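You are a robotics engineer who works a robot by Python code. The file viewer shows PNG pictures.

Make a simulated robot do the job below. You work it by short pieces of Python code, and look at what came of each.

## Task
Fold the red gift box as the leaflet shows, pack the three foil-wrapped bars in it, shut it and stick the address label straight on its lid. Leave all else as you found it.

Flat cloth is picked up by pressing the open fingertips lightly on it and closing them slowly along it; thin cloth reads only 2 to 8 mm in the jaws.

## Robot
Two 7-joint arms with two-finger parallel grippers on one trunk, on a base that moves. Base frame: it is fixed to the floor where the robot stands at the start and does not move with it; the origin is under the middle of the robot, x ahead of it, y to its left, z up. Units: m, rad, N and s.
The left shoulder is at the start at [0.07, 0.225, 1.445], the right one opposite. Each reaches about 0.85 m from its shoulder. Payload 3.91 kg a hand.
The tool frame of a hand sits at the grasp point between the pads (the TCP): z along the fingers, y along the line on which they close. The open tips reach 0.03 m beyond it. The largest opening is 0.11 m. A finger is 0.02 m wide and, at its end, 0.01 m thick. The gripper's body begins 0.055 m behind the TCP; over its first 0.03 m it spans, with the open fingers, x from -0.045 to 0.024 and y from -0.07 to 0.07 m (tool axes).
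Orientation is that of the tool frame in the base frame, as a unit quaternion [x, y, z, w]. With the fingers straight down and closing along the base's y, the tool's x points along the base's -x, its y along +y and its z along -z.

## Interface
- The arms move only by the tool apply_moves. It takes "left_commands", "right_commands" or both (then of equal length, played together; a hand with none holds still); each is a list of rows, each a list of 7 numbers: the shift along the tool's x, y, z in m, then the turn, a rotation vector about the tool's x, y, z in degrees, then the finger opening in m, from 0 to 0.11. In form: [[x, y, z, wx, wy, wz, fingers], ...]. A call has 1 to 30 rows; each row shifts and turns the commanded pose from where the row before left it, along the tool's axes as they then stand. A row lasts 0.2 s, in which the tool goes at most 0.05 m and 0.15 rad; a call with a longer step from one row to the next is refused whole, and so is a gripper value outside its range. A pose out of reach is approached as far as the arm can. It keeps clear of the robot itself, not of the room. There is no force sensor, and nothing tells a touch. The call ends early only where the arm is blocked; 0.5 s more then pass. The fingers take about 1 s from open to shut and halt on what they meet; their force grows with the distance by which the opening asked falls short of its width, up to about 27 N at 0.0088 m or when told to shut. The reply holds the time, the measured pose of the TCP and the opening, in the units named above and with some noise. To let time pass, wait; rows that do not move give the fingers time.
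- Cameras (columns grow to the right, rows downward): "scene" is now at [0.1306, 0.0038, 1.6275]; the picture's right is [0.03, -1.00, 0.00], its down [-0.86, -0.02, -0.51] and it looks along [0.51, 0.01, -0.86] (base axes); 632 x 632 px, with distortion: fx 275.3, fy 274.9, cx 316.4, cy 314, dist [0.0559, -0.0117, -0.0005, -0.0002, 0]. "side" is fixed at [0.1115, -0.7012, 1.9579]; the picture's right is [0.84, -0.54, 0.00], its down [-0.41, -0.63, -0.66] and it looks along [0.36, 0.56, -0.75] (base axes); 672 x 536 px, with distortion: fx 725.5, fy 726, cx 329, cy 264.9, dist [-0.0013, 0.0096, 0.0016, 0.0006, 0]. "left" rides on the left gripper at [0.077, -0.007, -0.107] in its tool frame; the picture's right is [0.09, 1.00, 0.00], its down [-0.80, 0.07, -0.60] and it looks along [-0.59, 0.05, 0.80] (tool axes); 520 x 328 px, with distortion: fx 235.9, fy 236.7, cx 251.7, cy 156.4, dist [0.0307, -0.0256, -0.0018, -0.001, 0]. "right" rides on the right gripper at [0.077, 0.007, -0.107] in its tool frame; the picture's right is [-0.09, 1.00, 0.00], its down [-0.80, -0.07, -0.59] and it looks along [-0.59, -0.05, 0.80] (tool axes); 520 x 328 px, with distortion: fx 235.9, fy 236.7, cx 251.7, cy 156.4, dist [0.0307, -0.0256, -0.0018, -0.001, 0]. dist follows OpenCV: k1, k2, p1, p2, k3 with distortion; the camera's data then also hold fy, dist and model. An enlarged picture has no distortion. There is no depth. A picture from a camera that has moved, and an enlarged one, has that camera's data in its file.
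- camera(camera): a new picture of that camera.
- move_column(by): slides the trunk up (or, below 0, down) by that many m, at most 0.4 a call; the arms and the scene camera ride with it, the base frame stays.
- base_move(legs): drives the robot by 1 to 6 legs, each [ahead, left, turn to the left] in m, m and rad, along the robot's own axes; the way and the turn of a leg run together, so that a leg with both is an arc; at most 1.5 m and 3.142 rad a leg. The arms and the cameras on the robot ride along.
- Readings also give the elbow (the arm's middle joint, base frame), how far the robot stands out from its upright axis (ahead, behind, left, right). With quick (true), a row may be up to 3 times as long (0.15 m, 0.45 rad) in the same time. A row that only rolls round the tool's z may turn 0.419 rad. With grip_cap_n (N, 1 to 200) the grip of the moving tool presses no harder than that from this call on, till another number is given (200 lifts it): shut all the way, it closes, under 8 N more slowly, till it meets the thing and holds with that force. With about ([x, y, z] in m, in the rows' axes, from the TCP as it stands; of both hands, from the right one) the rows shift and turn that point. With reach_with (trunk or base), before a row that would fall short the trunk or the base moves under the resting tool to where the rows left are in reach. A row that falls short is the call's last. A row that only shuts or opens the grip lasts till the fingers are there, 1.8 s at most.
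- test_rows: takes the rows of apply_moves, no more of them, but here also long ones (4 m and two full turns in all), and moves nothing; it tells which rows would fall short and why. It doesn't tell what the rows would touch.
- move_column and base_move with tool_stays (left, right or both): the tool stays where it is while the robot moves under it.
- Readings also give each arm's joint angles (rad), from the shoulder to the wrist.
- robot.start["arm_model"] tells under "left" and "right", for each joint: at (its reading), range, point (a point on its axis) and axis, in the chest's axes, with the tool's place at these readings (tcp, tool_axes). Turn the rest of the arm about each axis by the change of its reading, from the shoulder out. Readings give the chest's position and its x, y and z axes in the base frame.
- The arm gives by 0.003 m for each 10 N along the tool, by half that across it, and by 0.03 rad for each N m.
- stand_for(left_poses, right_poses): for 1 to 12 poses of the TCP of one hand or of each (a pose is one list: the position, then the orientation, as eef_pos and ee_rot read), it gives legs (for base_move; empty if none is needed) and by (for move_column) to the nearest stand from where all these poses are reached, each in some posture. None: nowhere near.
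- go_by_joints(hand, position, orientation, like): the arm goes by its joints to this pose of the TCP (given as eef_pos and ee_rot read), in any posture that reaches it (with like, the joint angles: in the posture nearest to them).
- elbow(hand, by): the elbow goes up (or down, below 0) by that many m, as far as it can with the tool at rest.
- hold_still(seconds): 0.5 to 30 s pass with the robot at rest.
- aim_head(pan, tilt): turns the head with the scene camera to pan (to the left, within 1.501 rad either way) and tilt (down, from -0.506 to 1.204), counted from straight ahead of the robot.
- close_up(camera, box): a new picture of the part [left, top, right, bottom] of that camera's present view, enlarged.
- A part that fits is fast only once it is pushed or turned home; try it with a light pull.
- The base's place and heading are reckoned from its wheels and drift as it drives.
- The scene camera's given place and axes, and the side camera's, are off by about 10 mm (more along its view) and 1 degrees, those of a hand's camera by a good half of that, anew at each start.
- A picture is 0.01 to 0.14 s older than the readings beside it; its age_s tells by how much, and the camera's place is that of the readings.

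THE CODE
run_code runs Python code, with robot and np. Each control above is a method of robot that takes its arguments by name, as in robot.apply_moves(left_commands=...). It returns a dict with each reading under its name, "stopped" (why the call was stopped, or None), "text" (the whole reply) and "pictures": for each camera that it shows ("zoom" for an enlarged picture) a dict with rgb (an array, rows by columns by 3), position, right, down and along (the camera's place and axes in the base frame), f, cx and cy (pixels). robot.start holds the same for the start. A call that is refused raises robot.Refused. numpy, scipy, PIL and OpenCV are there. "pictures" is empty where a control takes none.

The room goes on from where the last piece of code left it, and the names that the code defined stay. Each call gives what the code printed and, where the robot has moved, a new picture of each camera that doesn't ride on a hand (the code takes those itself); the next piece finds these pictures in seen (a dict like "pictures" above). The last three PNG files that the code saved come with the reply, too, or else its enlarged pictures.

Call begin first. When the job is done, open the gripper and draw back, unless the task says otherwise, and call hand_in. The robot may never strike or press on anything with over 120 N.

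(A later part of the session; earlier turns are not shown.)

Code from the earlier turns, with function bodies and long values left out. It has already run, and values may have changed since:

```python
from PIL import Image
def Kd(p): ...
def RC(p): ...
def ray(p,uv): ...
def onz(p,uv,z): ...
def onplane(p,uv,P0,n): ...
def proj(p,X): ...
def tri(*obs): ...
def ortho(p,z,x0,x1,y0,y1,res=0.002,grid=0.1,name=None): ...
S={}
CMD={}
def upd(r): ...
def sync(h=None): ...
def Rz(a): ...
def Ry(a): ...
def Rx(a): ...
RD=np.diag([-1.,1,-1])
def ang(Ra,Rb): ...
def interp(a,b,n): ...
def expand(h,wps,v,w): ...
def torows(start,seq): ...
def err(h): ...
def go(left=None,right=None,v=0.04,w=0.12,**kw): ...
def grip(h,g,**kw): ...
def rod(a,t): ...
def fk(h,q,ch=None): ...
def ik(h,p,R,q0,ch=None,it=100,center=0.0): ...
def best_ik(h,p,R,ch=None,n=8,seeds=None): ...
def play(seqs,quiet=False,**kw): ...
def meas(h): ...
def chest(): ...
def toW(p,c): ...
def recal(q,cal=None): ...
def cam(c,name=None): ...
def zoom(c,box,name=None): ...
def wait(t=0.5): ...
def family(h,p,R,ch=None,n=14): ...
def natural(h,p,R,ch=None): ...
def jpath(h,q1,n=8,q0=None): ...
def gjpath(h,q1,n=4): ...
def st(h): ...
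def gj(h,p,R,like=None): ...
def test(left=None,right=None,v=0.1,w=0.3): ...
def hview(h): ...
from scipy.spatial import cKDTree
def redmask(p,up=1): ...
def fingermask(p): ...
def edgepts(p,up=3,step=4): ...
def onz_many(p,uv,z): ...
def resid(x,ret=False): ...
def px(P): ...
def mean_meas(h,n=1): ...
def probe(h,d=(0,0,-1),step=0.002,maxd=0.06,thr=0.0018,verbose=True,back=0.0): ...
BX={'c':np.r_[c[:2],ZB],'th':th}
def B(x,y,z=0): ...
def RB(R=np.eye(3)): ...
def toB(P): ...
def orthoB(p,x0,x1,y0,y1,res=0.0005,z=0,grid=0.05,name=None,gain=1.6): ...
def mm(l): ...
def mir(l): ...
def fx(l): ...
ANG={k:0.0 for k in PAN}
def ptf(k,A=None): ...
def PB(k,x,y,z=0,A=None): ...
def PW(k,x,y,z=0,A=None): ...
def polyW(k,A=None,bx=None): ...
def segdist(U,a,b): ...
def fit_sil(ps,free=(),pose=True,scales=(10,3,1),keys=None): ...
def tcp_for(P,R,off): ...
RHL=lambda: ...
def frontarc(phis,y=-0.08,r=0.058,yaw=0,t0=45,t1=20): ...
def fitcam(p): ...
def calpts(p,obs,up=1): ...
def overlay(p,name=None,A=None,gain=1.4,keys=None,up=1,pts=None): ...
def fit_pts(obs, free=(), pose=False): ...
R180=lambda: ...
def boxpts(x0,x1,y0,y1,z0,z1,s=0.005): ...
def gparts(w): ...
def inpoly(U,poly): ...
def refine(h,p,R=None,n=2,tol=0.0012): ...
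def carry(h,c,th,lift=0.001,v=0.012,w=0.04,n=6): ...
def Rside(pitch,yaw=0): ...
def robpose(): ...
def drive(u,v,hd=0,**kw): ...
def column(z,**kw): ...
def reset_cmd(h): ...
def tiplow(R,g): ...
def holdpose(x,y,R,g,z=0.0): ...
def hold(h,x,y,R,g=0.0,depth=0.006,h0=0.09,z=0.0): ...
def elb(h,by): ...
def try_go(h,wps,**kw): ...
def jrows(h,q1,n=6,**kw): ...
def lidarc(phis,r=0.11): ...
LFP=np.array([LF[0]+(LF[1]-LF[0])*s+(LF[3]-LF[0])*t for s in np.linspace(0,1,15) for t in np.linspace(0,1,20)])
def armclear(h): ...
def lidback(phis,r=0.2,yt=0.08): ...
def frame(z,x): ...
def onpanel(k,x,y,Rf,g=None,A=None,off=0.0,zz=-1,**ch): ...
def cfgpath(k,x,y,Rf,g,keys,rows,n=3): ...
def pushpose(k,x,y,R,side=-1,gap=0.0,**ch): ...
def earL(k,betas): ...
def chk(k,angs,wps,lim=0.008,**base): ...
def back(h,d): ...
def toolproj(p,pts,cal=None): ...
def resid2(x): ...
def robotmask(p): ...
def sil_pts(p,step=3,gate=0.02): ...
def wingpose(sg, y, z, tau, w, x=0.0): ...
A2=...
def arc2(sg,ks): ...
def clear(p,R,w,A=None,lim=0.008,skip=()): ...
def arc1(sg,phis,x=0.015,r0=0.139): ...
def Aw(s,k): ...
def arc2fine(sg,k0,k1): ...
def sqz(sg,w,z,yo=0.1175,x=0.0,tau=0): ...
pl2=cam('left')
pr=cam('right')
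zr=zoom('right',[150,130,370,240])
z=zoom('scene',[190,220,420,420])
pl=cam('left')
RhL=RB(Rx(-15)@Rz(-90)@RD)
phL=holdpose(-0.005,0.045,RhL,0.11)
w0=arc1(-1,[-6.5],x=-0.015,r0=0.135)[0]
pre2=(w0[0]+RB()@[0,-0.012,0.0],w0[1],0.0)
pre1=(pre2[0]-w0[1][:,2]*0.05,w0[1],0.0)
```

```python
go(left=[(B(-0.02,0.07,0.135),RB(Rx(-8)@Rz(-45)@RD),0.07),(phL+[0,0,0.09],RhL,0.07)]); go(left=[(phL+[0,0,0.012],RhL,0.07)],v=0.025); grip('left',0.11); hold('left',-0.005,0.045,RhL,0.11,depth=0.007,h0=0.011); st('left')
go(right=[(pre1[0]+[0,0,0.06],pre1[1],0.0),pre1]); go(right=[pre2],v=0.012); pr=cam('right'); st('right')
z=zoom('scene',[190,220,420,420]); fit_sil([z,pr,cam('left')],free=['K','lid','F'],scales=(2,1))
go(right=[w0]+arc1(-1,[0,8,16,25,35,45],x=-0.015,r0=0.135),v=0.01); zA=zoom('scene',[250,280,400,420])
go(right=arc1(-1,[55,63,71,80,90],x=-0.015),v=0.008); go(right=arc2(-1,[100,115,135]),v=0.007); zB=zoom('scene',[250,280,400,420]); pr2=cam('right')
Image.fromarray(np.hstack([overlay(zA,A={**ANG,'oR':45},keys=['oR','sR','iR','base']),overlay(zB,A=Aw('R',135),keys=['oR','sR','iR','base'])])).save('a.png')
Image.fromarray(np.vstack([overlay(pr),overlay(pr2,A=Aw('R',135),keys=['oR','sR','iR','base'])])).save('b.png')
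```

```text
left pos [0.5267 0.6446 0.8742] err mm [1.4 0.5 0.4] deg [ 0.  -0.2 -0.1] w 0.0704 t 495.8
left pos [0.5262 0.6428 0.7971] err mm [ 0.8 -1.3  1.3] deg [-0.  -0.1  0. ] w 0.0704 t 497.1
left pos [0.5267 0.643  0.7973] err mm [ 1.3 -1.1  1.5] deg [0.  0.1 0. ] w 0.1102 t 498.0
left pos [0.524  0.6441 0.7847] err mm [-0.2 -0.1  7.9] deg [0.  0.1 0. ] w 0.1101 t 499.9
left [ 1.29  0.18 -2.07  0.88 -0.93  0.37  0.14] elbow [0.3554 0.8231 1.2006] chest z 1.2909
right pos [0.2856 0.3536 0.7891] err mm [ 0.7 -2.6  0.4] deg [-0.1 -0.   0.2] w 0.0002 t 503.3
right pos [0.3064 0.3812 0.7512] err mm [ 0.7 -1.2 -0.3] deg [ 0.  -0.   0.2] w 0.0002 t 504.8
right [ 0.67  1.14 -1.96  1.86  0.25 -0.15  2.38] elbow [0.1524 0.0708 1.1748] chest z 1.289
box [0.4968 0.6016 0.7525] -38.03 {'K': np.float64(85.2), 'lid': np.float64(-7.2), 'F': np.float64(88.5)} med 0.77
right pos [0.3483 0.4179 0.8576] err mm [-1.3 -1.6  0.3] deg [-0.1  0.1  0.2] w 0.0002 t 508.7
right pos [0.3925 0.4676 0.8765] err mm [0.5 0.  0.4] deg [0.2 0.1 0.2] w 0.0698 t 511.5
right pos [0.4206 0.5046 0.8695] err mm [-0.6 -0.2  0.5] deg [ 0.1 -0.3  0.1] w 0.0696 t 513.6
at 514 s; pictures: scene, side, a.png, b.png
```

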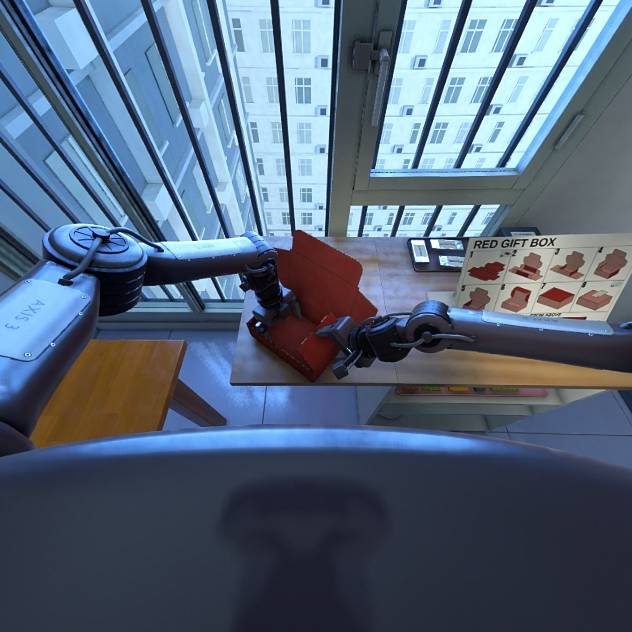

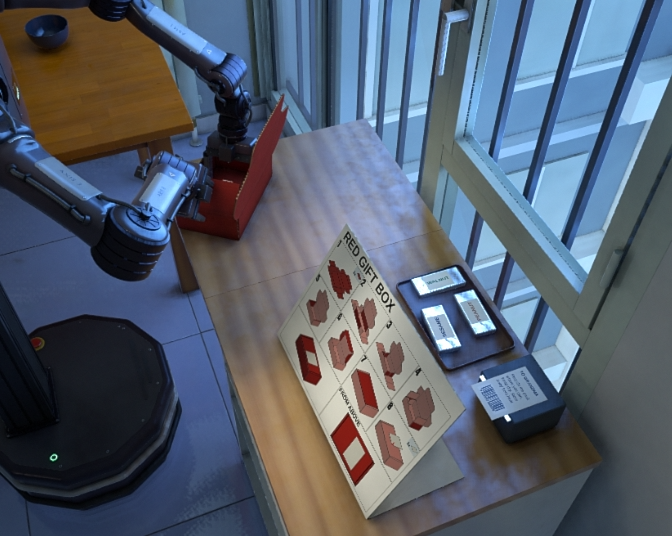

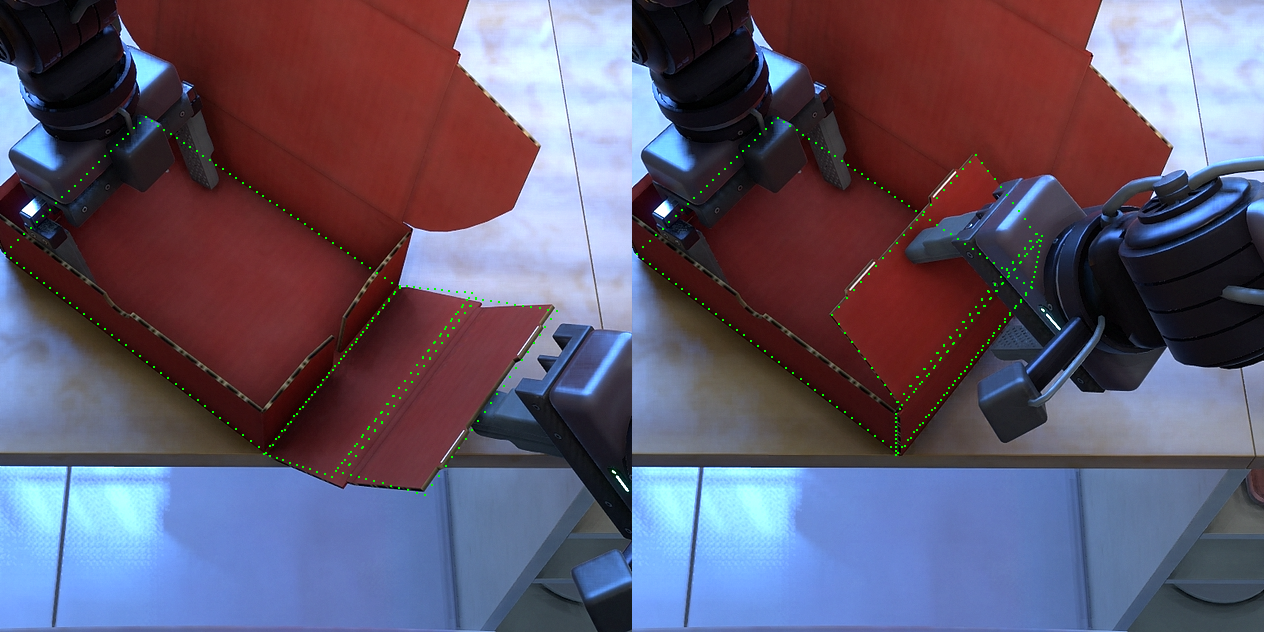

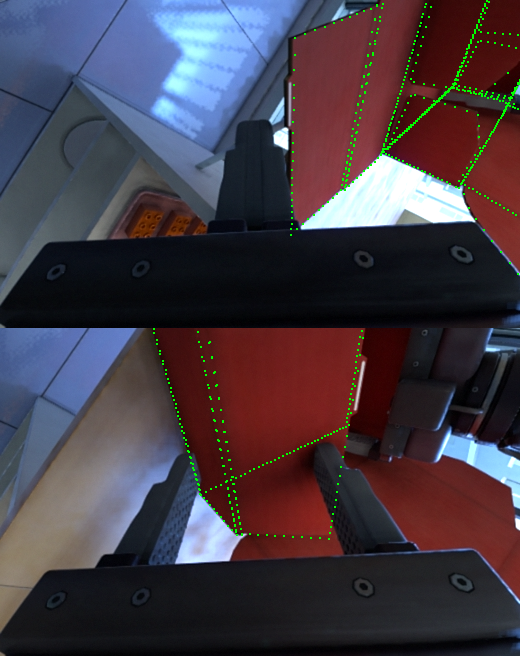

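```python
go(right=arc2(-1,[160,180]),v=0.006); pr=cam('right'); go(right=arc2fine(-1,180,226),v=0.02); print(toB(meas('right')[0])); pr2=cam('right')
go(right=[sqz(-1,0.042,0.02,yo=0.121,tau=4),sqz(-1,0.042,0.012,yo=0.121),sqz(-1,0.042,0.005,yo=0.121)],v=0.004); print(toB(meas('right')[0]))
refine('right',sqz(-1,0.042,0.005,yo=0.121)[0],tol=0.0012,n=1); off=CMD['right'][0]-sqz(-1,0.042,0.005,yo=0.121)[0]; print(off)
for w in (0.035,0.028,0.021,0.015,0.009,0.003,0.0):
    wp=sqz(-1,max(w,S['right_gripper_width']-0.008,0.009),0.005)
    go(right=[(wp[0]+off,wp[1],w),(None,None,w),(None,None,w)],quiet=True); print(w,S['right_gripper_width'],toB(meas('right')[0]),np.round(err('right')[0]*1000,1))
pr3=cam('right')
Image.fromarray(np.vstack([overlay(p_,keys=[],gain=1.8) for p_ in (pr,pr2,pr3)])).save('a.png'); overlay(zoom('left',[150,170,370,250]),'b.png',keys=[],gain=1.8,up=1.5)
```

```text
right pos [0.4324 0.522  0.8378] err mm [-0.7  1.9  0.8] deg [ 0.3 -0.1 -0.1] w 0.0672 t 515.4
right pos [0.432  0.5209 0.81  ] err mm [-1.1  0.7  0.7] deg [-0.3  0.2  0.2] w 0.0443 t 517.0
[-0.0013 -0.1035  0.0575]
right pos [0.4345 0.5247 0.7865] err mm [-0.7  1.9 -1. ] deg [ 0.2 -0.2 -0.1] w 0.0415 t 518.7
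[-0.0017 -0.099   0.034 ]
right refined [ 0.3  1.4 -0.3]
[ 0.0007 -0.0019  0.001 ]
0.035 0.0357 [ 0.002  -0.1011  0.0361] [ 0.2 -0.2  0.1]
0.028 0.0303 [ 0.0018 -0.1028  0.0356] [ 1.1  1.3 -0.4]
0.021 0.0255 [ 0.0014 -0.1055  0.0361] [0.9 1.7 0.1]
0.015 0.0205 [ 0.0012 -0.1077  0.0375] [0.9 2.  1.5]
0.009 0.0133 [ 0.0006 -0.113   0.0382] [-1.3  0.1  2.2]
0.003 0.0089 [ 0.0012 -0.113   0.0378] [0.2 1.1 1.8]
0.0 0.0089 [ 0.0012 -0.113   0.0378] [0.2 1.1 1.8]
at 526 s; pictures: scene, side, a.png, b.png
```

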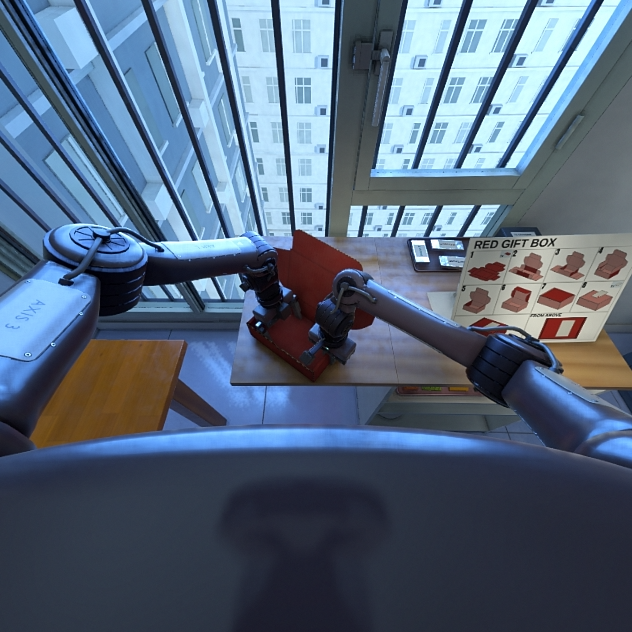

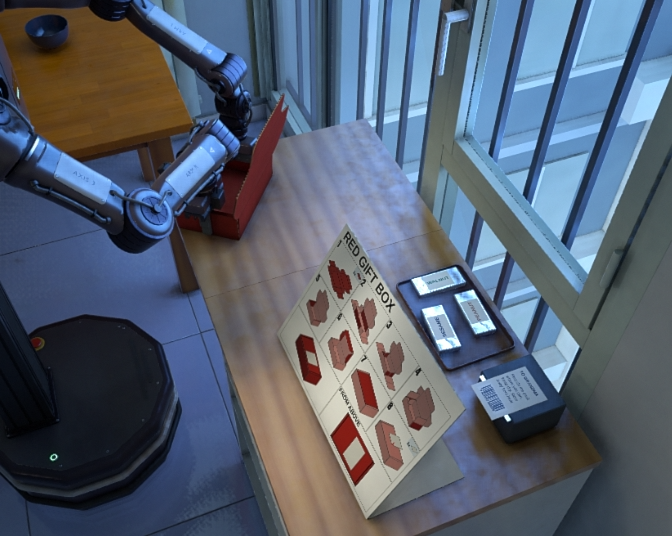

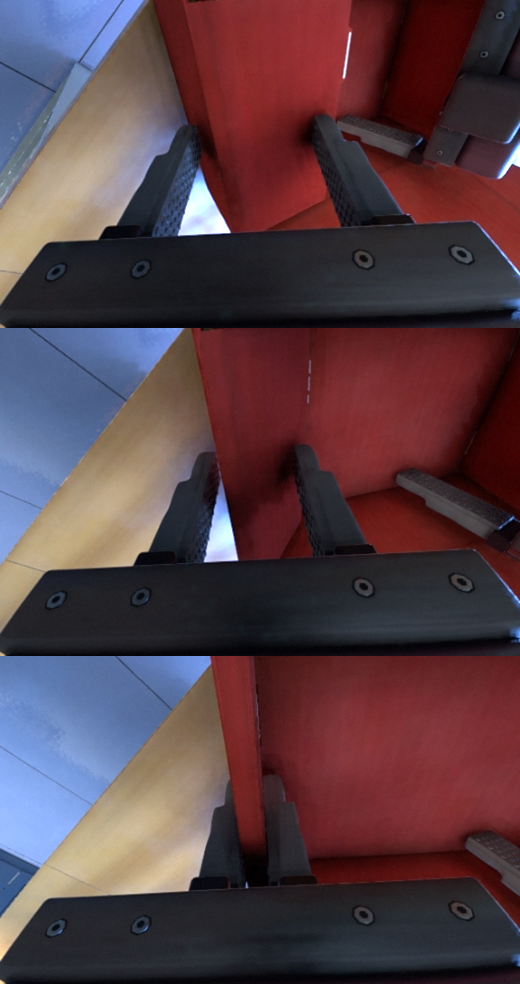

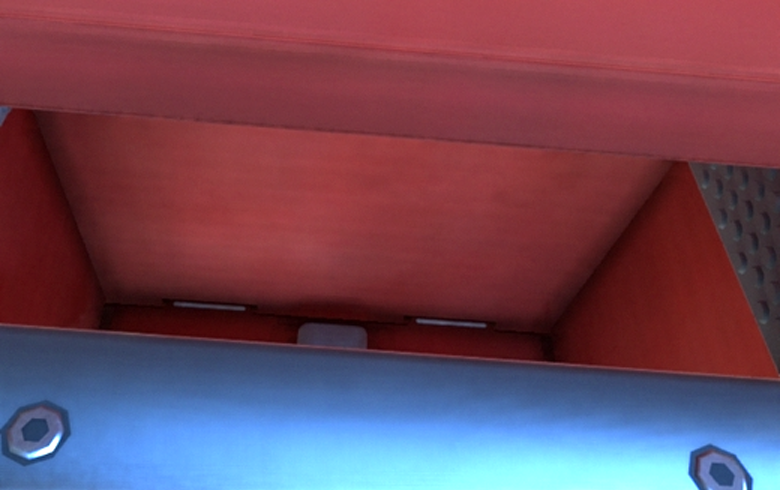

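```python
zb=[150,190,370,240]
ims=[zoom('left',zb)]
go(right=[(CMD['right'][0]-[0,0,0.002],None,0.0)]); grip('right',0.012); wait(0.7); ims.append(zoom('left',zb)); grip('right',0.018); wait(0.5); grip('right',0.04); wait(1); ims.append(zoom('left',zb))
go(right=[(CMD['right'][0]+[0,0,0.085],None)],v=0.02); ANG.update(oR=90,sR=90,iR=90)
# seat the strip with the shut fingertips
grip('right',0.0); ptop=B(0,-0.114,0.073+0.03)
go(right=[(ptop+[0,0,0.006],RB(RD))],v=0.01)
for i in range(7):
    go(right=[(CMD['right'][0]-[0,0,0.0017],None),(None,None)],quiet=True); print(np.round(toB(meas('right')[0])*1000,1),np.round(err('right')[0]*1000,1))
    if err('right')[0][2]>0.004: break
ims.append(zoom('left',zb)); go(right=[(ptop+[0,0,0.03],None)]); ims.append(zoom('left',zb))
Image.fromarray(np.vstack([overlay(p_,keys=[],gain=1.8,up=2) for p_ in ims])).save('a.png')
```

```text
right pos [0.4281 0.5118 0.7902] err mm [0.2 1.1 3.7] deg [0.  0.1 0.4] w 0.009 t 526.3
right pos [0.4266 0.5111 0.7855] err mm [-1.3  0.4 -1. ] deg [-0.1  0.1  0. ] w 0.0124 t 527.2
right pos [0.427  0.5111 0.7856] err mm [-1.   0.3 -0.9] deg [0. 0. 0.] w 0.0181 t 528.5
right pos [0.427  0.5114 0.7859] err mm [-0.9  0.7 -0.6] deg [0. 0. 0.] w 0.0401 t 529.8
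STOPPED None
time_s: 531.3
left_eef_pos: [0.6478, 0.5204, 0.7838]
left_ee_rot: [0.932, 0.337, -0.122, 0.045]
left_gripper_width: 0.1101
left_joint angles: [1.3, 0.19, -2.061, 0.897, -0.939, 0.361, 0.15]
left_elbow: [0.5179, 0.733, 1.1991]
right_eef_pos: [0.525, 0.4136, 0.7971]
right_ee_rot: [0.422, 0.907, 0.001, 0.001]
right_gripper_width: 0.0401
right_joint angles: [0.726, 0.297, -1.114, 1.335, -1.459, -0.801, 3.028]
right_elbow: [0.3195, 0.2036, 1.0743]
right hand out of reach, approached as far as the arm can: row 1 (row 1: joint 5, 7 at its end (1 is at the shoulder); short by 0.006 m and 0.0 rad)
right joints allow a turn about the tool's z of: [0.0, -6.283]
trunk travel left (down, up): [-0.784, 0.156]
robot x, y, heading: [0.119, 0.5506, -0.209]
stands out: [0.613, 0.265, 0.345, 0.375]
chest position: [0.1211, 0.5472, 1.2878]
chest axes: [[0.9783, -0.2071, -0.0025], [0.2071, 0.9783, 0.0], [0.0024, -0.0006, 1.0]]
head pan, tilt: [0.0, 0.998]
right err [ 0.0003  0.0024 -0.0744] [ 0.0857 -0.1375  0.0431]
Traceback (most recent call last):
  File "code90", line 5, in <module>
    go(right=[(CMD['right'][0]+[0,0,0.085],None)],v=0.02); ANG.update(oR=90,sR=90,iR=90)
    ~~^^^^^^^^^^^^^^^^^^^^^^^^^^^^^^^^^^^^^^^^^^^^^^^^^^^
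  File "code7", line 58, in go
    return play(seqs,**kw)
  File "code10", line 15, in play
    raise RuntimeError('stopped')
RuntimeError: stopped
at 531 s; pictures: scene, side, 599_zoom.png, 603_zoom.png, 608_zoom.png
```

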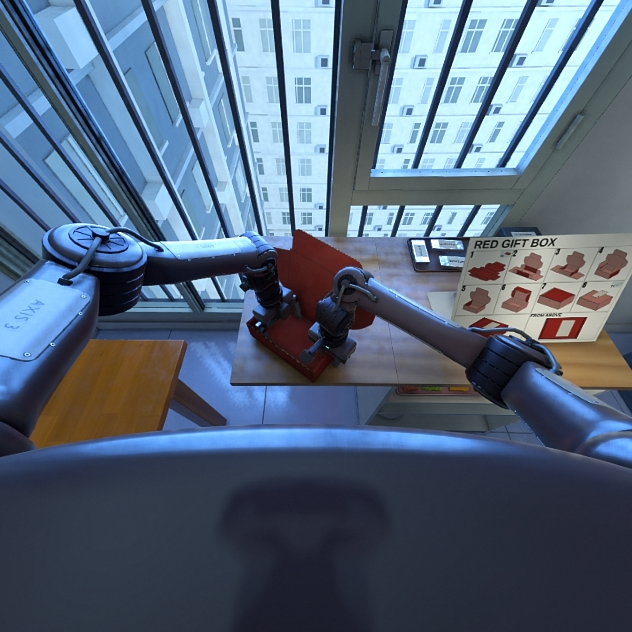

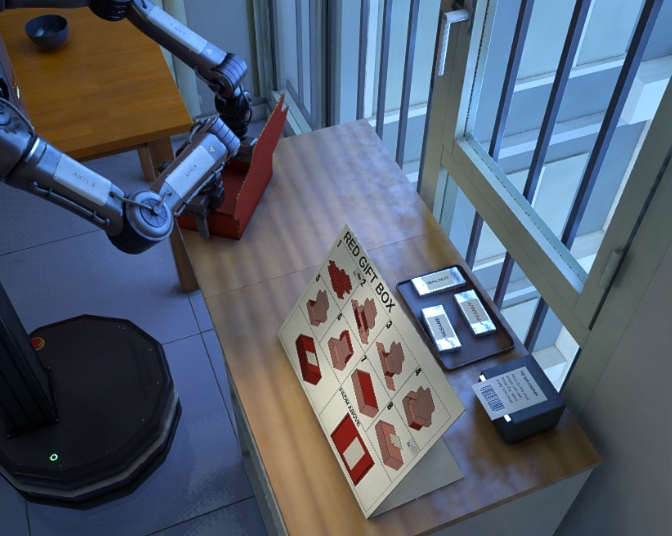

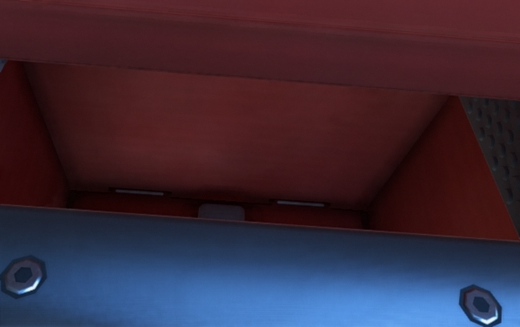

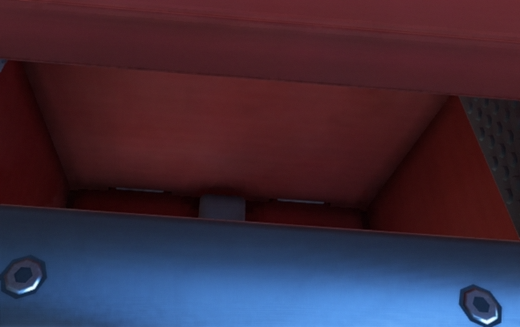

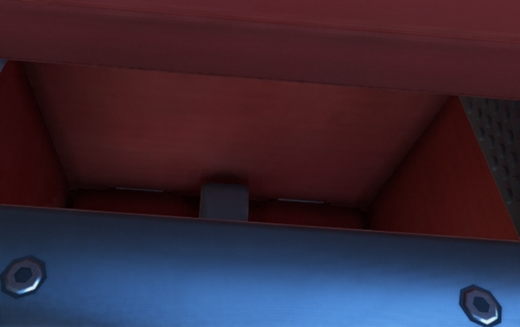

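```python
ANG.update(oR=90,sR=90,iR=90)
sync('right'); grip('right',0.05)
go(right=[(CMD['right'][0]+[0,0,0.005],RB(Rz(12)@RD))],v=0.01,w=0.08); st('right')
elb('right',0.1)
test(right=[(CMD['right'][0]+[0,0,0.075],RB(Rz(15)@RD))])
```

```text
right pos [0.4288 0.5131 0.7966] err mm [ 0.5  0.  -0.5] deg [-0.1  0.  -0. ] w 0.0501 t 532.1
right pos [0.4283 0.5114 0.8022] err mm [ 0.1 -1.7  0.1] deg [0.2 0.1 0. ] w 0.0501 t 533.1
right [ 0.75  0.31 -1.14  1.35 -1.47 -0.77  2.85] elbow [0.2769 0.2652 1.0799] chest z 1.2878
None
right [ 1.02  0.35 -1.55  1.41 -1.3  -0.48  3.01] elbow [0.3163 0.2506 1.1396] chest z 1.2876
[ 0.  -1.5 -0.2] [ 0.1 -0.   0. ]
right hand would fall short: row 1 (row 1: joint 5, 7 at its end (1 is at the shoulder); short by 0.037 m and 0.017 rad; another posture of the arm reaches the last pose; with reach_with the robot looks for a place from which the rows are in reach)
at 534 s; pictures: scene, side
```

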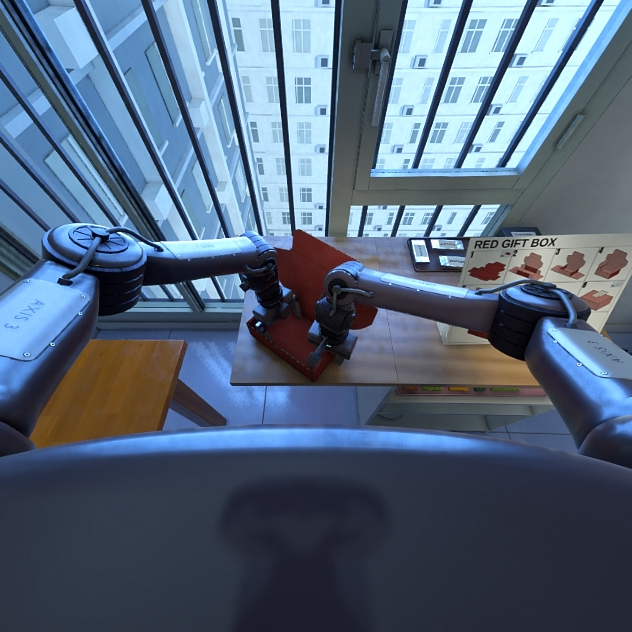

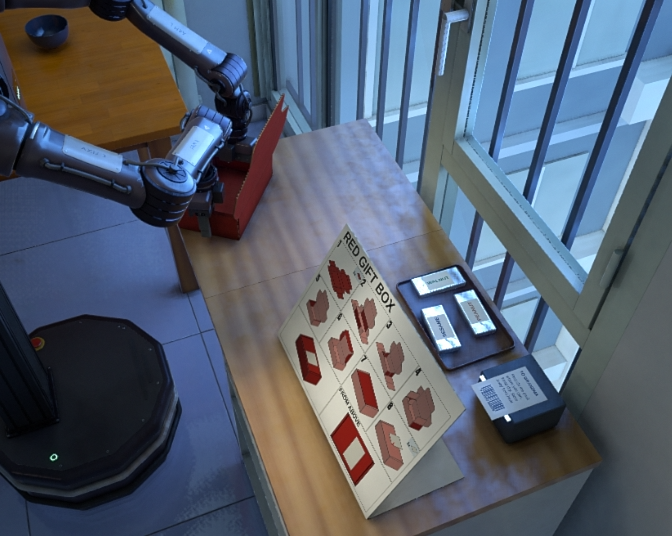

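```python
grip('right',0.07); R35=RB(Rz(38)@RD)
go(right=[(None,R35)],w=0.1); go(right=[(CMD['right'][0]+[0,0,0.072],R35)],v=0.02); st('right')
grip('right',0.0); R60=RB(Rz(60)@RD); ptop=B(0,-0.114,0.073+0.03)
go(right=[(ptop+[0,0,0.02],R60),(ptop+[0,0,0.006],R60)],v=0.01); ims=[zoom('left',zb)]
for i in range(8):
    go(right=[(CMD['right'][0]-[0,0,0.0017],None),(None,None)],quiet=True); print(np.round(toB(meas('right')[0])*1000,1),np.round(err('right')[0]*1000,1))
    if err('right')[0][2]>0.0035: break
ims.append(zoom('left',zb)); go(right=[(ptop+[0,0,0.03],None)]); ims.append(zoom('left',zb))
Image.fromarray(np.vstack([overlay(p_,keys=[],gain=1.8,up=2)[300:480] for p_ in ims])).save('a.png')
```

```text
right pos [0.4287 0.5115 0.8017] err mm [ 0.4 -1.6 -0.4] deg [ 0.1 -0.   0. ] w 0.0699 t 534.9
right pos [0.4277 0.5109 0.8028] err mm [-0.6 -2.2  0.7] deg [ 0.1 -0.1  0.2] w 0.0699 t 536.4
right pos [0.4265 0.5085 0.8728] err mm [-1.8 -4.6 -1.3] deg [0.1 0.  0.1] w 0.0699 t 537.6
right [ 1.28  0.38 -1.69  1.61 -1.35 -0.28  2.78] elbow [0.3453 0.2438 1.203 ] chest z 1.2879
right pos [0.4266 0.509  0.8727] err mm [-1.7 -4.1 -1.4] deg [0.1 0.1 0.1] w 0.0 t 538.8
right pos [0.4258 0.509  0.8616] err mm [-0.8 -2.8  0.1] deg [0.1 0.1 0.3] w 0.0 t 540.4
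[   1.4 -115.7  107.3] [ 0.  -2.1  0. ]
[   2.3 -115.5  104.6] [ 0.9 -2.6 -1. ]
[   1.  -116.3  104. ] [-0.6 -2.4  0.1]
[   1.1 -116.7  103.4] [-0.8 -2.8  1.2]
[   0.9 -116.8  103.2] [-1.  -2.8  2.7]
[   0.9 -116.4  103. ] [-0.8 -2.4  4.2]
right pos [0.425  0.5091 0.8838] err mm [-1.6 -2.7 -1.7] deg [0.1 0.  0.2] w 0.0 t 544.5
at 545 s; pictures: scene, side, a.png
```

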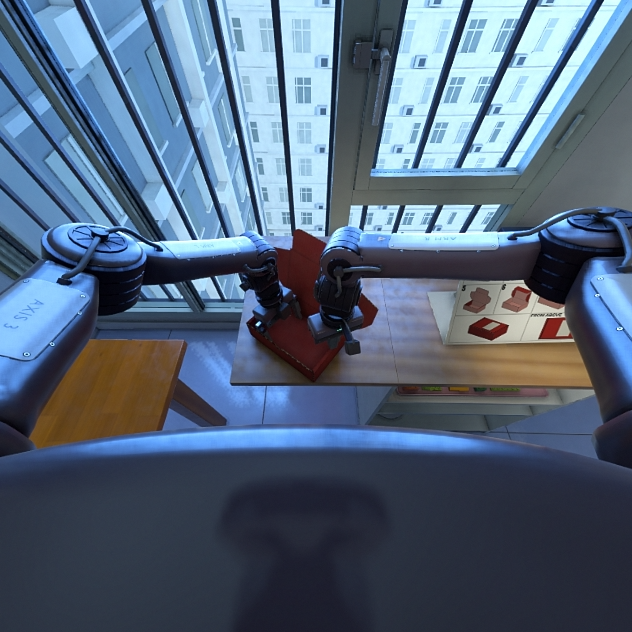

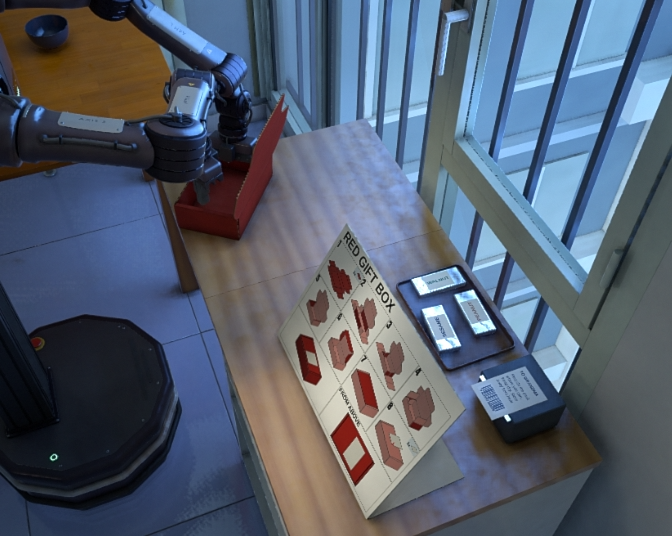

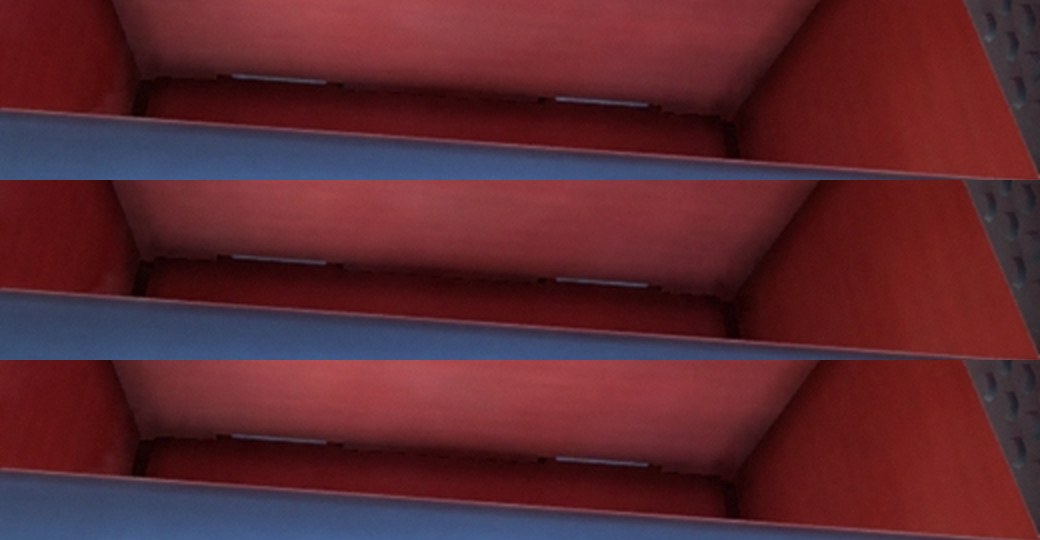

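```python
go(right=[([0.38,0.33,0.93],Rx(20)@Rz(90)@RD,0.03)]); reset_cmd('right')
go(left=[(CMD['left'][0]+[0,0,0.015],None,0.11)],v=0.01); grip('left',0.07); go(left=[(CMD['left'][0]+[0,0,0.085],None)])
Rp=RB(Ry(-25)@RD); pg=B(-0.035,0.114,0.05)
go(left=[(B(-0.03,0.08,0.135),RB(Rz(-45)@RD),0.04),(pg+RB()@[-0.02,0,0.08],Rp,0.04)])
z=zoom('scene',[190,220,420,420]); pl=cam('left'); fit_sil([z,pl,cam('right')],free=['K','lid','F','oL','oR'],scales=(2,1)); overlay(z,'a.png')
pg=B(-0.035,0.114,0.05); Rp=RB(Ry(-25)@RD); print(clear(pg,Rp,0.04,lim=0.012))
go(left=[(pg,Rp,0.04)],v=0.02); grip('left',0.0)
carry('left',[0.51,0.54],0,lift=0.002); st('left')
z=zoom('scene',[210,210,420,400]); fit_sil([z,cam('left'),cam('right')],free=['K','lid'],scales=(2,1)); overlay(z,'b.png')
```

```text
right pos [0.3809 0.3266 0.9313] err mm [ 0.9 -3.4  1.3] deg [ 0.2 -0.2  0.1] w 0.0295 t 547.9
right [0.382  0.3265 0.9309] err [ 1.1 -0.1 -0.4] [0. 0. 0.]
left pos [0.5231 0.6442 0.7914] err mm [-1.  -0.  -0.4] deg [-0.  -0.1  0.1] w 0.1102 t 549.9
left pos [0.5232 0.6445 0.7911] err mm [-1.   0.3 -0.7] deg [-0.  -0.1  0.1] w 0.0701 t 550.9
left pos [0.5236 0.6452 0.8776] err mm [-0.5  1.   0.8] deg [ 0.1 -0.2  0.3] w 0.0701 t 552.0
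left pos [0.524  0.7253 0.8822] err mm [ 0.3  0.  -0.3] deg [-0.   0.  -0.1] w 0.04 t 555.5
box [0.4959 0.6012 0.7525] -37.54 {'K': np.float64(85.8), 'lid': np.float64(-7.7), 'F': np.float64(89.5), 'oL': np.float64(90.0), 'oR': np.float64(88.0)} med 0.47
{}
left pos [0.5363 0.7146 0.8024] err mm [-1.3  1.7 -0.1] deg [ 0.1 -0.2 -0.2] w 0.04 t 557.0
left pos [0.5365 0.7144 0.8028] err mm [-1.1  1.4  0.3] deg [ 0.1 -0.1 -0.3] w 0.0089 t 558.6
every row is in reach
left pos [0.4738 0.6529 0.8031] err mm [-1.2 -1.1  0.6] deg [-0.1 -0.1 -0.1] w 0.0089 t 563.5
left [ 0.95  0.59 -1.61  1.65 -0.81 -0.87  2.28] elbow [0.2825 0.9369 1.1353] chest z 1.2876
box [0.5118 0.5416 0.7525] -0.04 {'K': np.float64(85.6), 'lid': np.float64(-7.6)} med 0.37
at 564 s; pictures: scene, side, a.png, b.png
```

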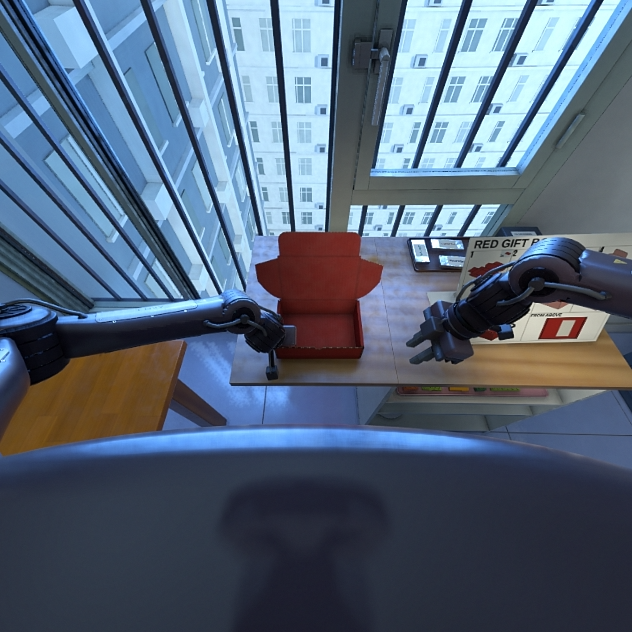

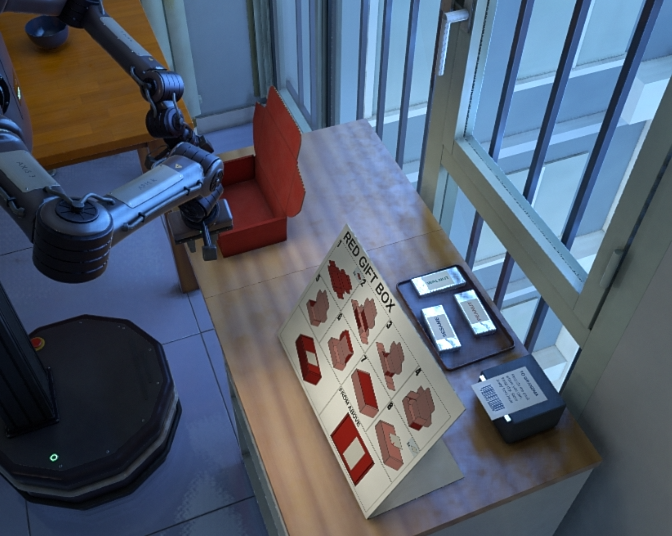

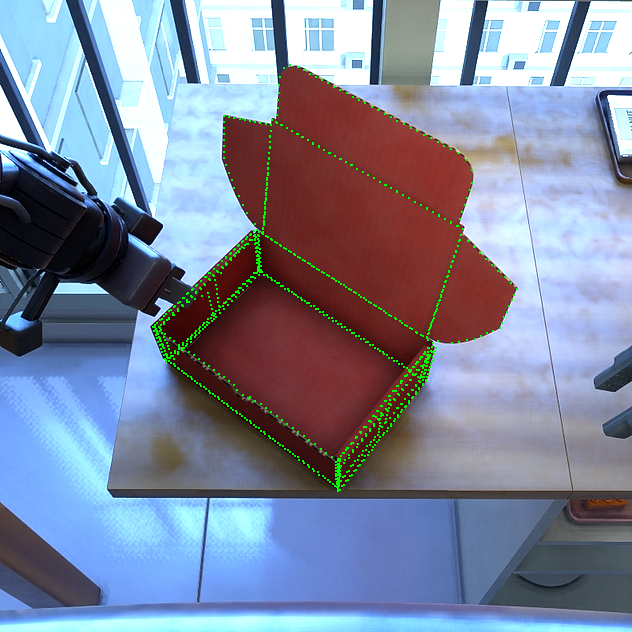

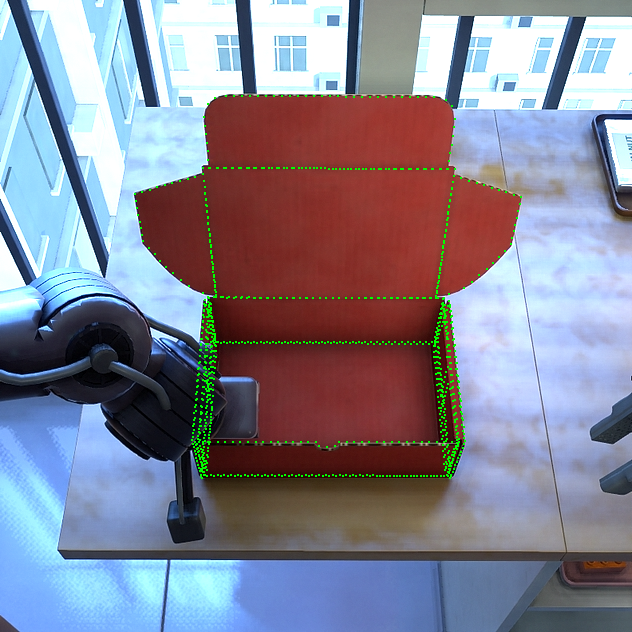

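```python
carry('left',[0.49,0.62],0,lift=0.002)
z=zoom('scene',[170,210,400,400]); fit_sil([z,cam('left')],free=['K','lid'],scales=(2,1))
def RfDs(sg,q): q=np.radians(q); return frame([-np.sin(q),-sg*np.cos(q),0],[1,0,0])
RfR=RfDs(-1,42); dx,dy=238,146
bs=[0,30,60,90,105,119]; wD=[onpanel('dR',dx,-dy,RfR,0.0,dR=b) for b in bs]; chk('dR',bs,wD,lim=0.012)
pre=onpanel('dR',dx,-dy,RfR,0.035,off=0.06); print(clear(*pre,lim=0.012),pre[0])
toD=[([0.44,0.38,0.98],Rx(20)@Rz(180)@RD,0.035),(pre[0]+[-0.06,-0.02,0.01],pre[1],0.035),pre]
test(right=toD+wD)
def simarm(h,wps,n=3):
    q=np.array(S[h+'_joint angles']); cur=CMD[h]; mn=9
    for wp in wps:
        for p_,R_ in interp(cur,(np.array(wp[0]),wp[1]),n):
            q,e,mg,pts=ik(h,p_,R_,q,it=30); P=np.vstack([np.linspace(a,b,10) for a,b in zip(pts[1:],list(pts[2:])+[p_])]); mn=min(mn,cKDTree(LFP).query(P)[0].min())
        cur=(np.array(wp[0]),wp[1])
    return round(float(mn),3)
print('leaflet',simarm('right',toD+wD))
```

```text
every row is in reach
left pos [0.4523 0.7333 0.8046] err mm [-0.8  1.   2.1] deg [-0.   0.  -0.1] w 0.0089 t 567.2
box [0.4863 0.6202 0.7525] -0.13 {'K': np.float64(83.2), 'lid': np.float64(-5.3)} med 0.42
0 {}
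30 {'f+:lid': 12, 'f-:lid': 12}
60 {'f+:lid': 11, 'f-:lid': 11}
90 {'f+:lid': 11, 'f-:lid': 11}
105 {'f+:lid': 11, 'f-:lid': 8}
119 {'f+:lid': 10, 'f-:lid': 5}
{} [0.5986 0.4294 0.9517]
every row is in reach
leaflet 0.119
at 567 s; pictures: scene, side, 651_zoom.png
```

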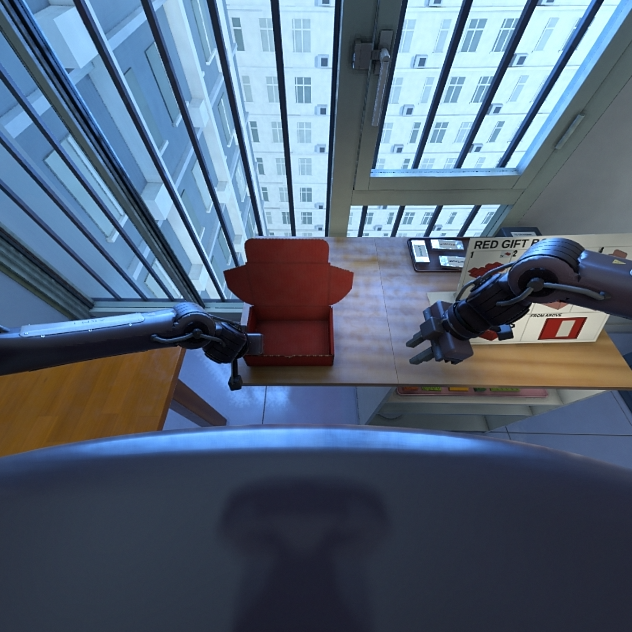

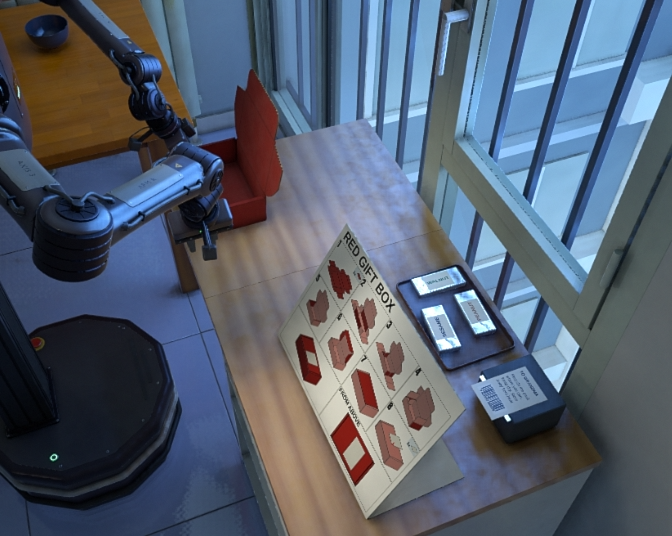

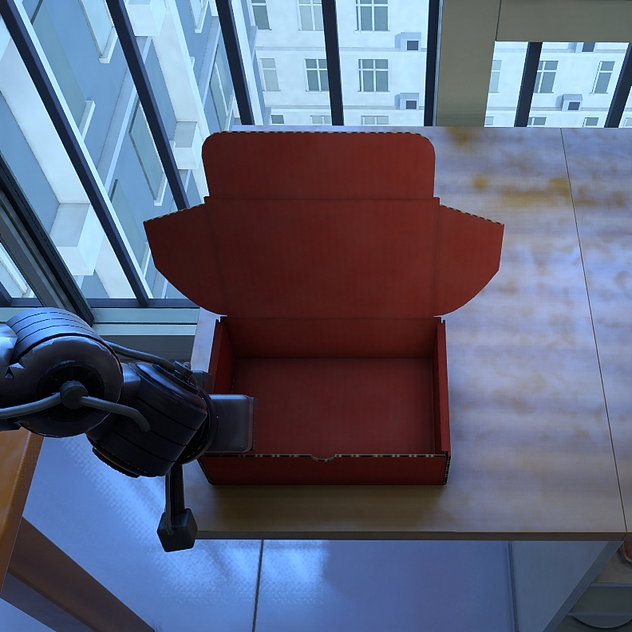

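```python
BX['c'][0]=0.489; ANG.update(K=85.3,lid=-7.3)
go(right=toD); print(armclear('right')); pr=cam('right'); fit_sil([z,pr],scales=(2,1))
gp=onpanel('dR',dx,-dy,RfR,0.035); go(right=[gp],v=0.02); refine('right',gp[0],tol=0.002,n=1); pr1=cam('right'); A0=dict(ANG)
grip('right',0.0); go(right=[onpanel('dR',dx,-dy,RfR,0.0,dR=b) for b in np.linspace(0,119,13)[1:]],v=0.012,w=0.09); wait(0.5); pr2=cam('right')
go(right=[onpanel('dR',dx,-dy,RfR,0.0,dR=b) for b in (106,93,80)],v=0.012,w=0.09); grip('right',0.04); ANG['dR']=78; go(right=[back('right',0.06)]); st('right')
Image.fromarray(np.vstack([overlay(pr1,A=A0),overlay(pr2,A={**ANG,'dR':119}),overlay(cam('right'))])).save('b.png'); overlay(zoom('scene',[170,210,400,400]),'a.png')
```

```text
right pos [0.5995 0.4308 0.9519] err mm [0.9 1.4 0.2] deg [-0.2  0.3  0.1] w 0.0349 t 573.5
0.124
box [0.4891 0.6202 0.7525] -0.11 {} med 0.59
right pos [0.5888 0.4735 0.9126] err mm [-0.2 -0.5 -0.4] deg [-0.1 -0.   0.1] w 0.0349 t 575.1
right refined [-0.2 -0.5 -0.4]
right pos [0.5891 0.4738 0.913 ] err mm [ 0.1 -0.2 -0. ] deg [-0.3  0.2  0.1] w 0.0025 t 575.9
right pos [0.5527 0.5358 0.9213] err mm [-0.3  0.9  0.6] deg [ 0.1  0.4 -0.4] w 0.0023 t 581.4
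right pos [0.5478 0.5091 0.9223] err mm [-0.7  1.2  0.7] deg [ 0.1  0.4 -0.3] w 0.0023 t 584.1
right pos [0.5477 0.5066 0.9228] err mm [-0.8 -1.3  1.2] deg [ 0.  -0.3 -0.4] w 0.0403 t 585.0
right pos [0.5153 0.4994 0.9698] err mm [ 1.4 -0.9 -0.2] deg [ 0.  -0.3 -0.2] w 0.0403 t 585.9
right [ 1.73  0.51 -2.09  1.95 -0.82 -0.62 -0.42] elbow [0.3385 0.2061 1.322 ] chest z 1.2926
at 586 s; pictures: scene, side, b.png, a.png
```

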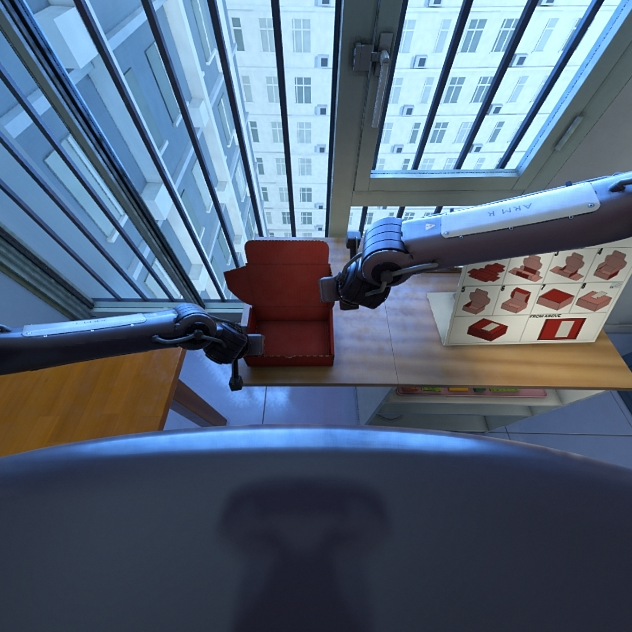

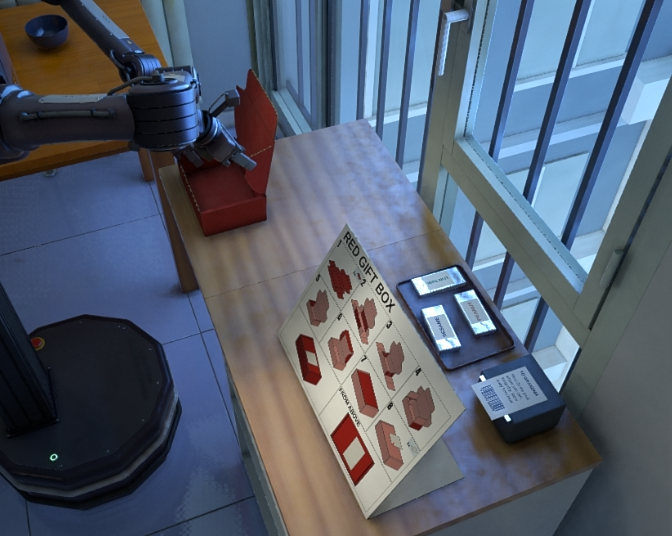

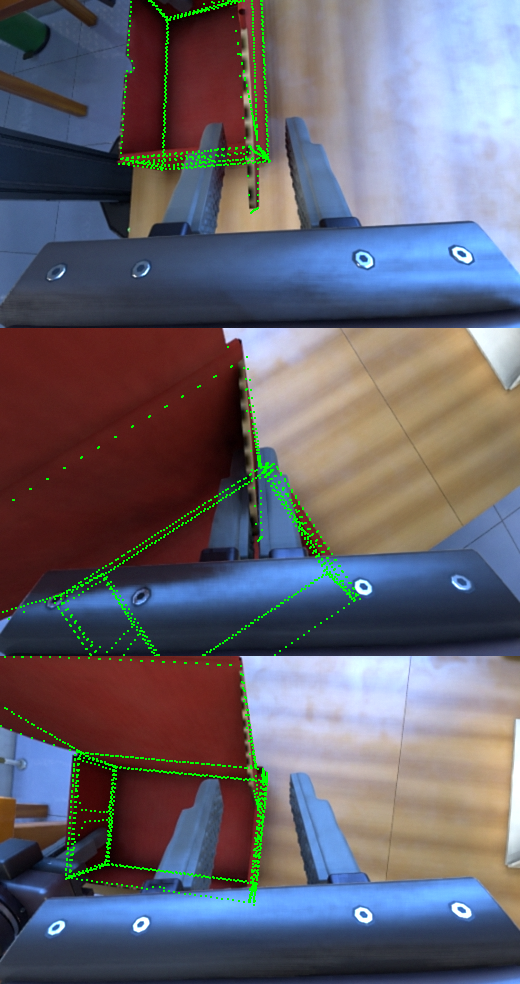

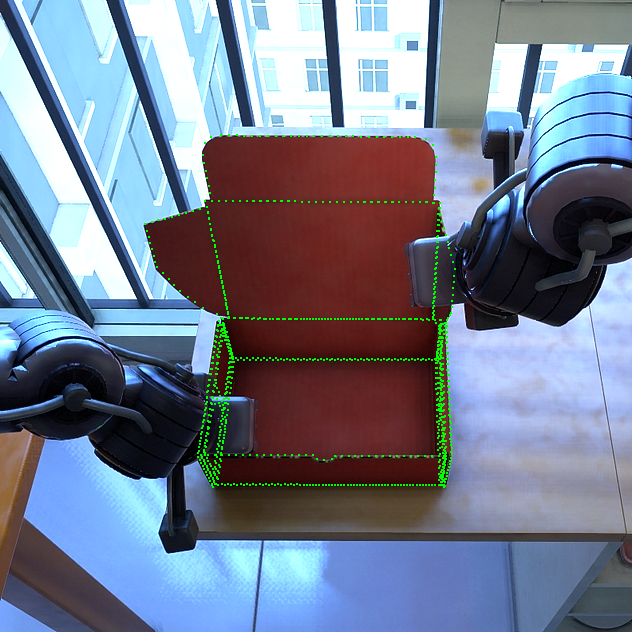

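```python
for q_ in (40,55):
    RfT=RfDs(-1,q_); tx,ty=330,-55
    bs=[0,30,60,85,100]; wT=[onpanel('tuck',tx,ty,RfT,0.0,tuck=b) for b in bs]; chk('tuck',bs,wT,lim=0.012)
    pre=onpanel('tuck',tx,ty,RfT,0.035,off=0.075); print(clear(*pre,lim=0.012),pre[0])
    toT=[([0.50,0.46,1.04],Rx(35)@Rz(235)@RD,0.035),(pre[0]+[-0.03,-0.01,0.01],pre[1],0.035),pre]
    test(right=toT+wT); print(simarm('right',toT+wT))
```

```text
0 {}
30 {}
60 {}
85 {'body:dR': 4}
100 {'f+:lid': 12, 'f-:lid': 10, 'f-:dR': 8, 'body:dR': 0}
{} [0.6172 0.5075 1.0504]
right hand would fall short: row 15 (row 15: joint 3, 7 at its end (1 is at the shoulder); short by 0.008 m and 0.175 rad; another posture of the arm reaches the last pose; with reach_with the robot looks for a place from which the rows are in reach)
0.224
0 {'f+:lid': 10, 'f-:lid': 10}
30 {'f+:lid': 9, 'f-:lid': 9}
60 {'f+:lid': 9, 'f-:lid': 9}
85 {'f+:lid': 9, 'f-:lid': 9}
100 {'f+:lid': 9, 'f-:lid': 7, 'body:dR': 3}
{} [0.62   0.5219 1.0633]
right hand would fall short: row 15 (row 15: joint 3, 7 at its end (1 is at the shoulder); short by 0.009 m and 0.227 rad; another posture of the arm reaches the last pose; with reach_with the robot looks for a place from which the rows are in reach)
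0.273
at 586 s; pictures: scene, side
```

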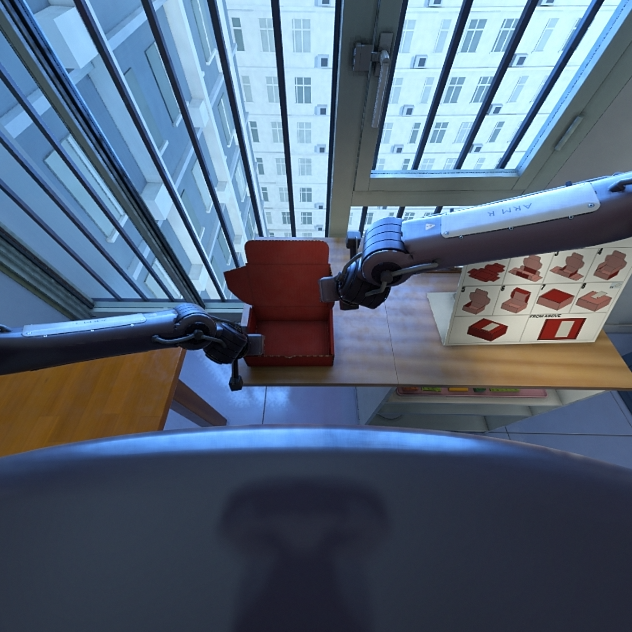

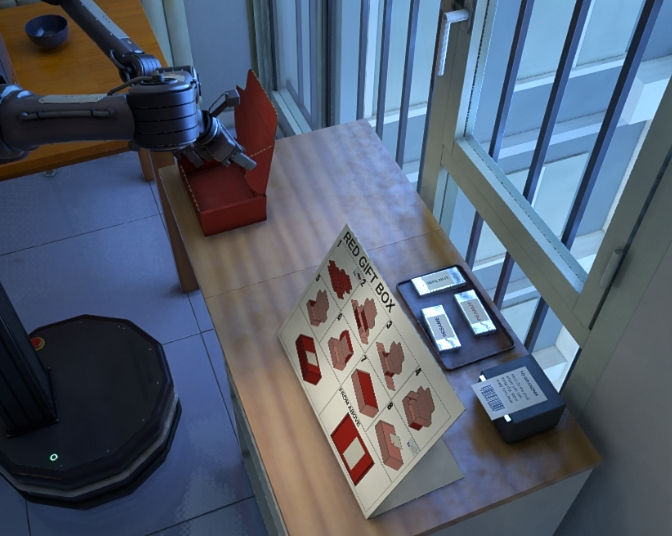

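```python
RfT=RfDs(-1,62)@Rz(180); tx,ty=332,-30
bs=[0,30,60,85,100]; wT=[onpanel('tuck',tx,ty,RfT,0.0,tuck=b) for b in bs]; chk('tuck',bs,wT,lim=0.012)
pre=onpanel('tuck',tx,ty,RfT,0.035,off=0.07); print(clear(*pre,lim=0.012),pre[0])
toT=[([0.50,0.47,1.04],Rx(25)@Ry(-10)@Rz(135)@RD,0.035),(pre[0]+[-0.04,-0.01,0.005],pre[1],0.035),pre]
test(right=toT+wT); print(simarm('right',toT+wT))
```

```text
0 {'f+:lid': 11, 'f-:lid': 11}
30 {'f+:lid': 10, 'f-:lid': 10}
60 {'f+:lid': 10, 'f-:lid': 10}
85 {'f+:lid': 10, 'f-:lid': 10}
100 {'f+:lid': 8, 'f-:lid': 10}
{} [0.6206 0.5571 1.0656]
every row is in reach
0.308
at 586 s; pictures: scene, side
```

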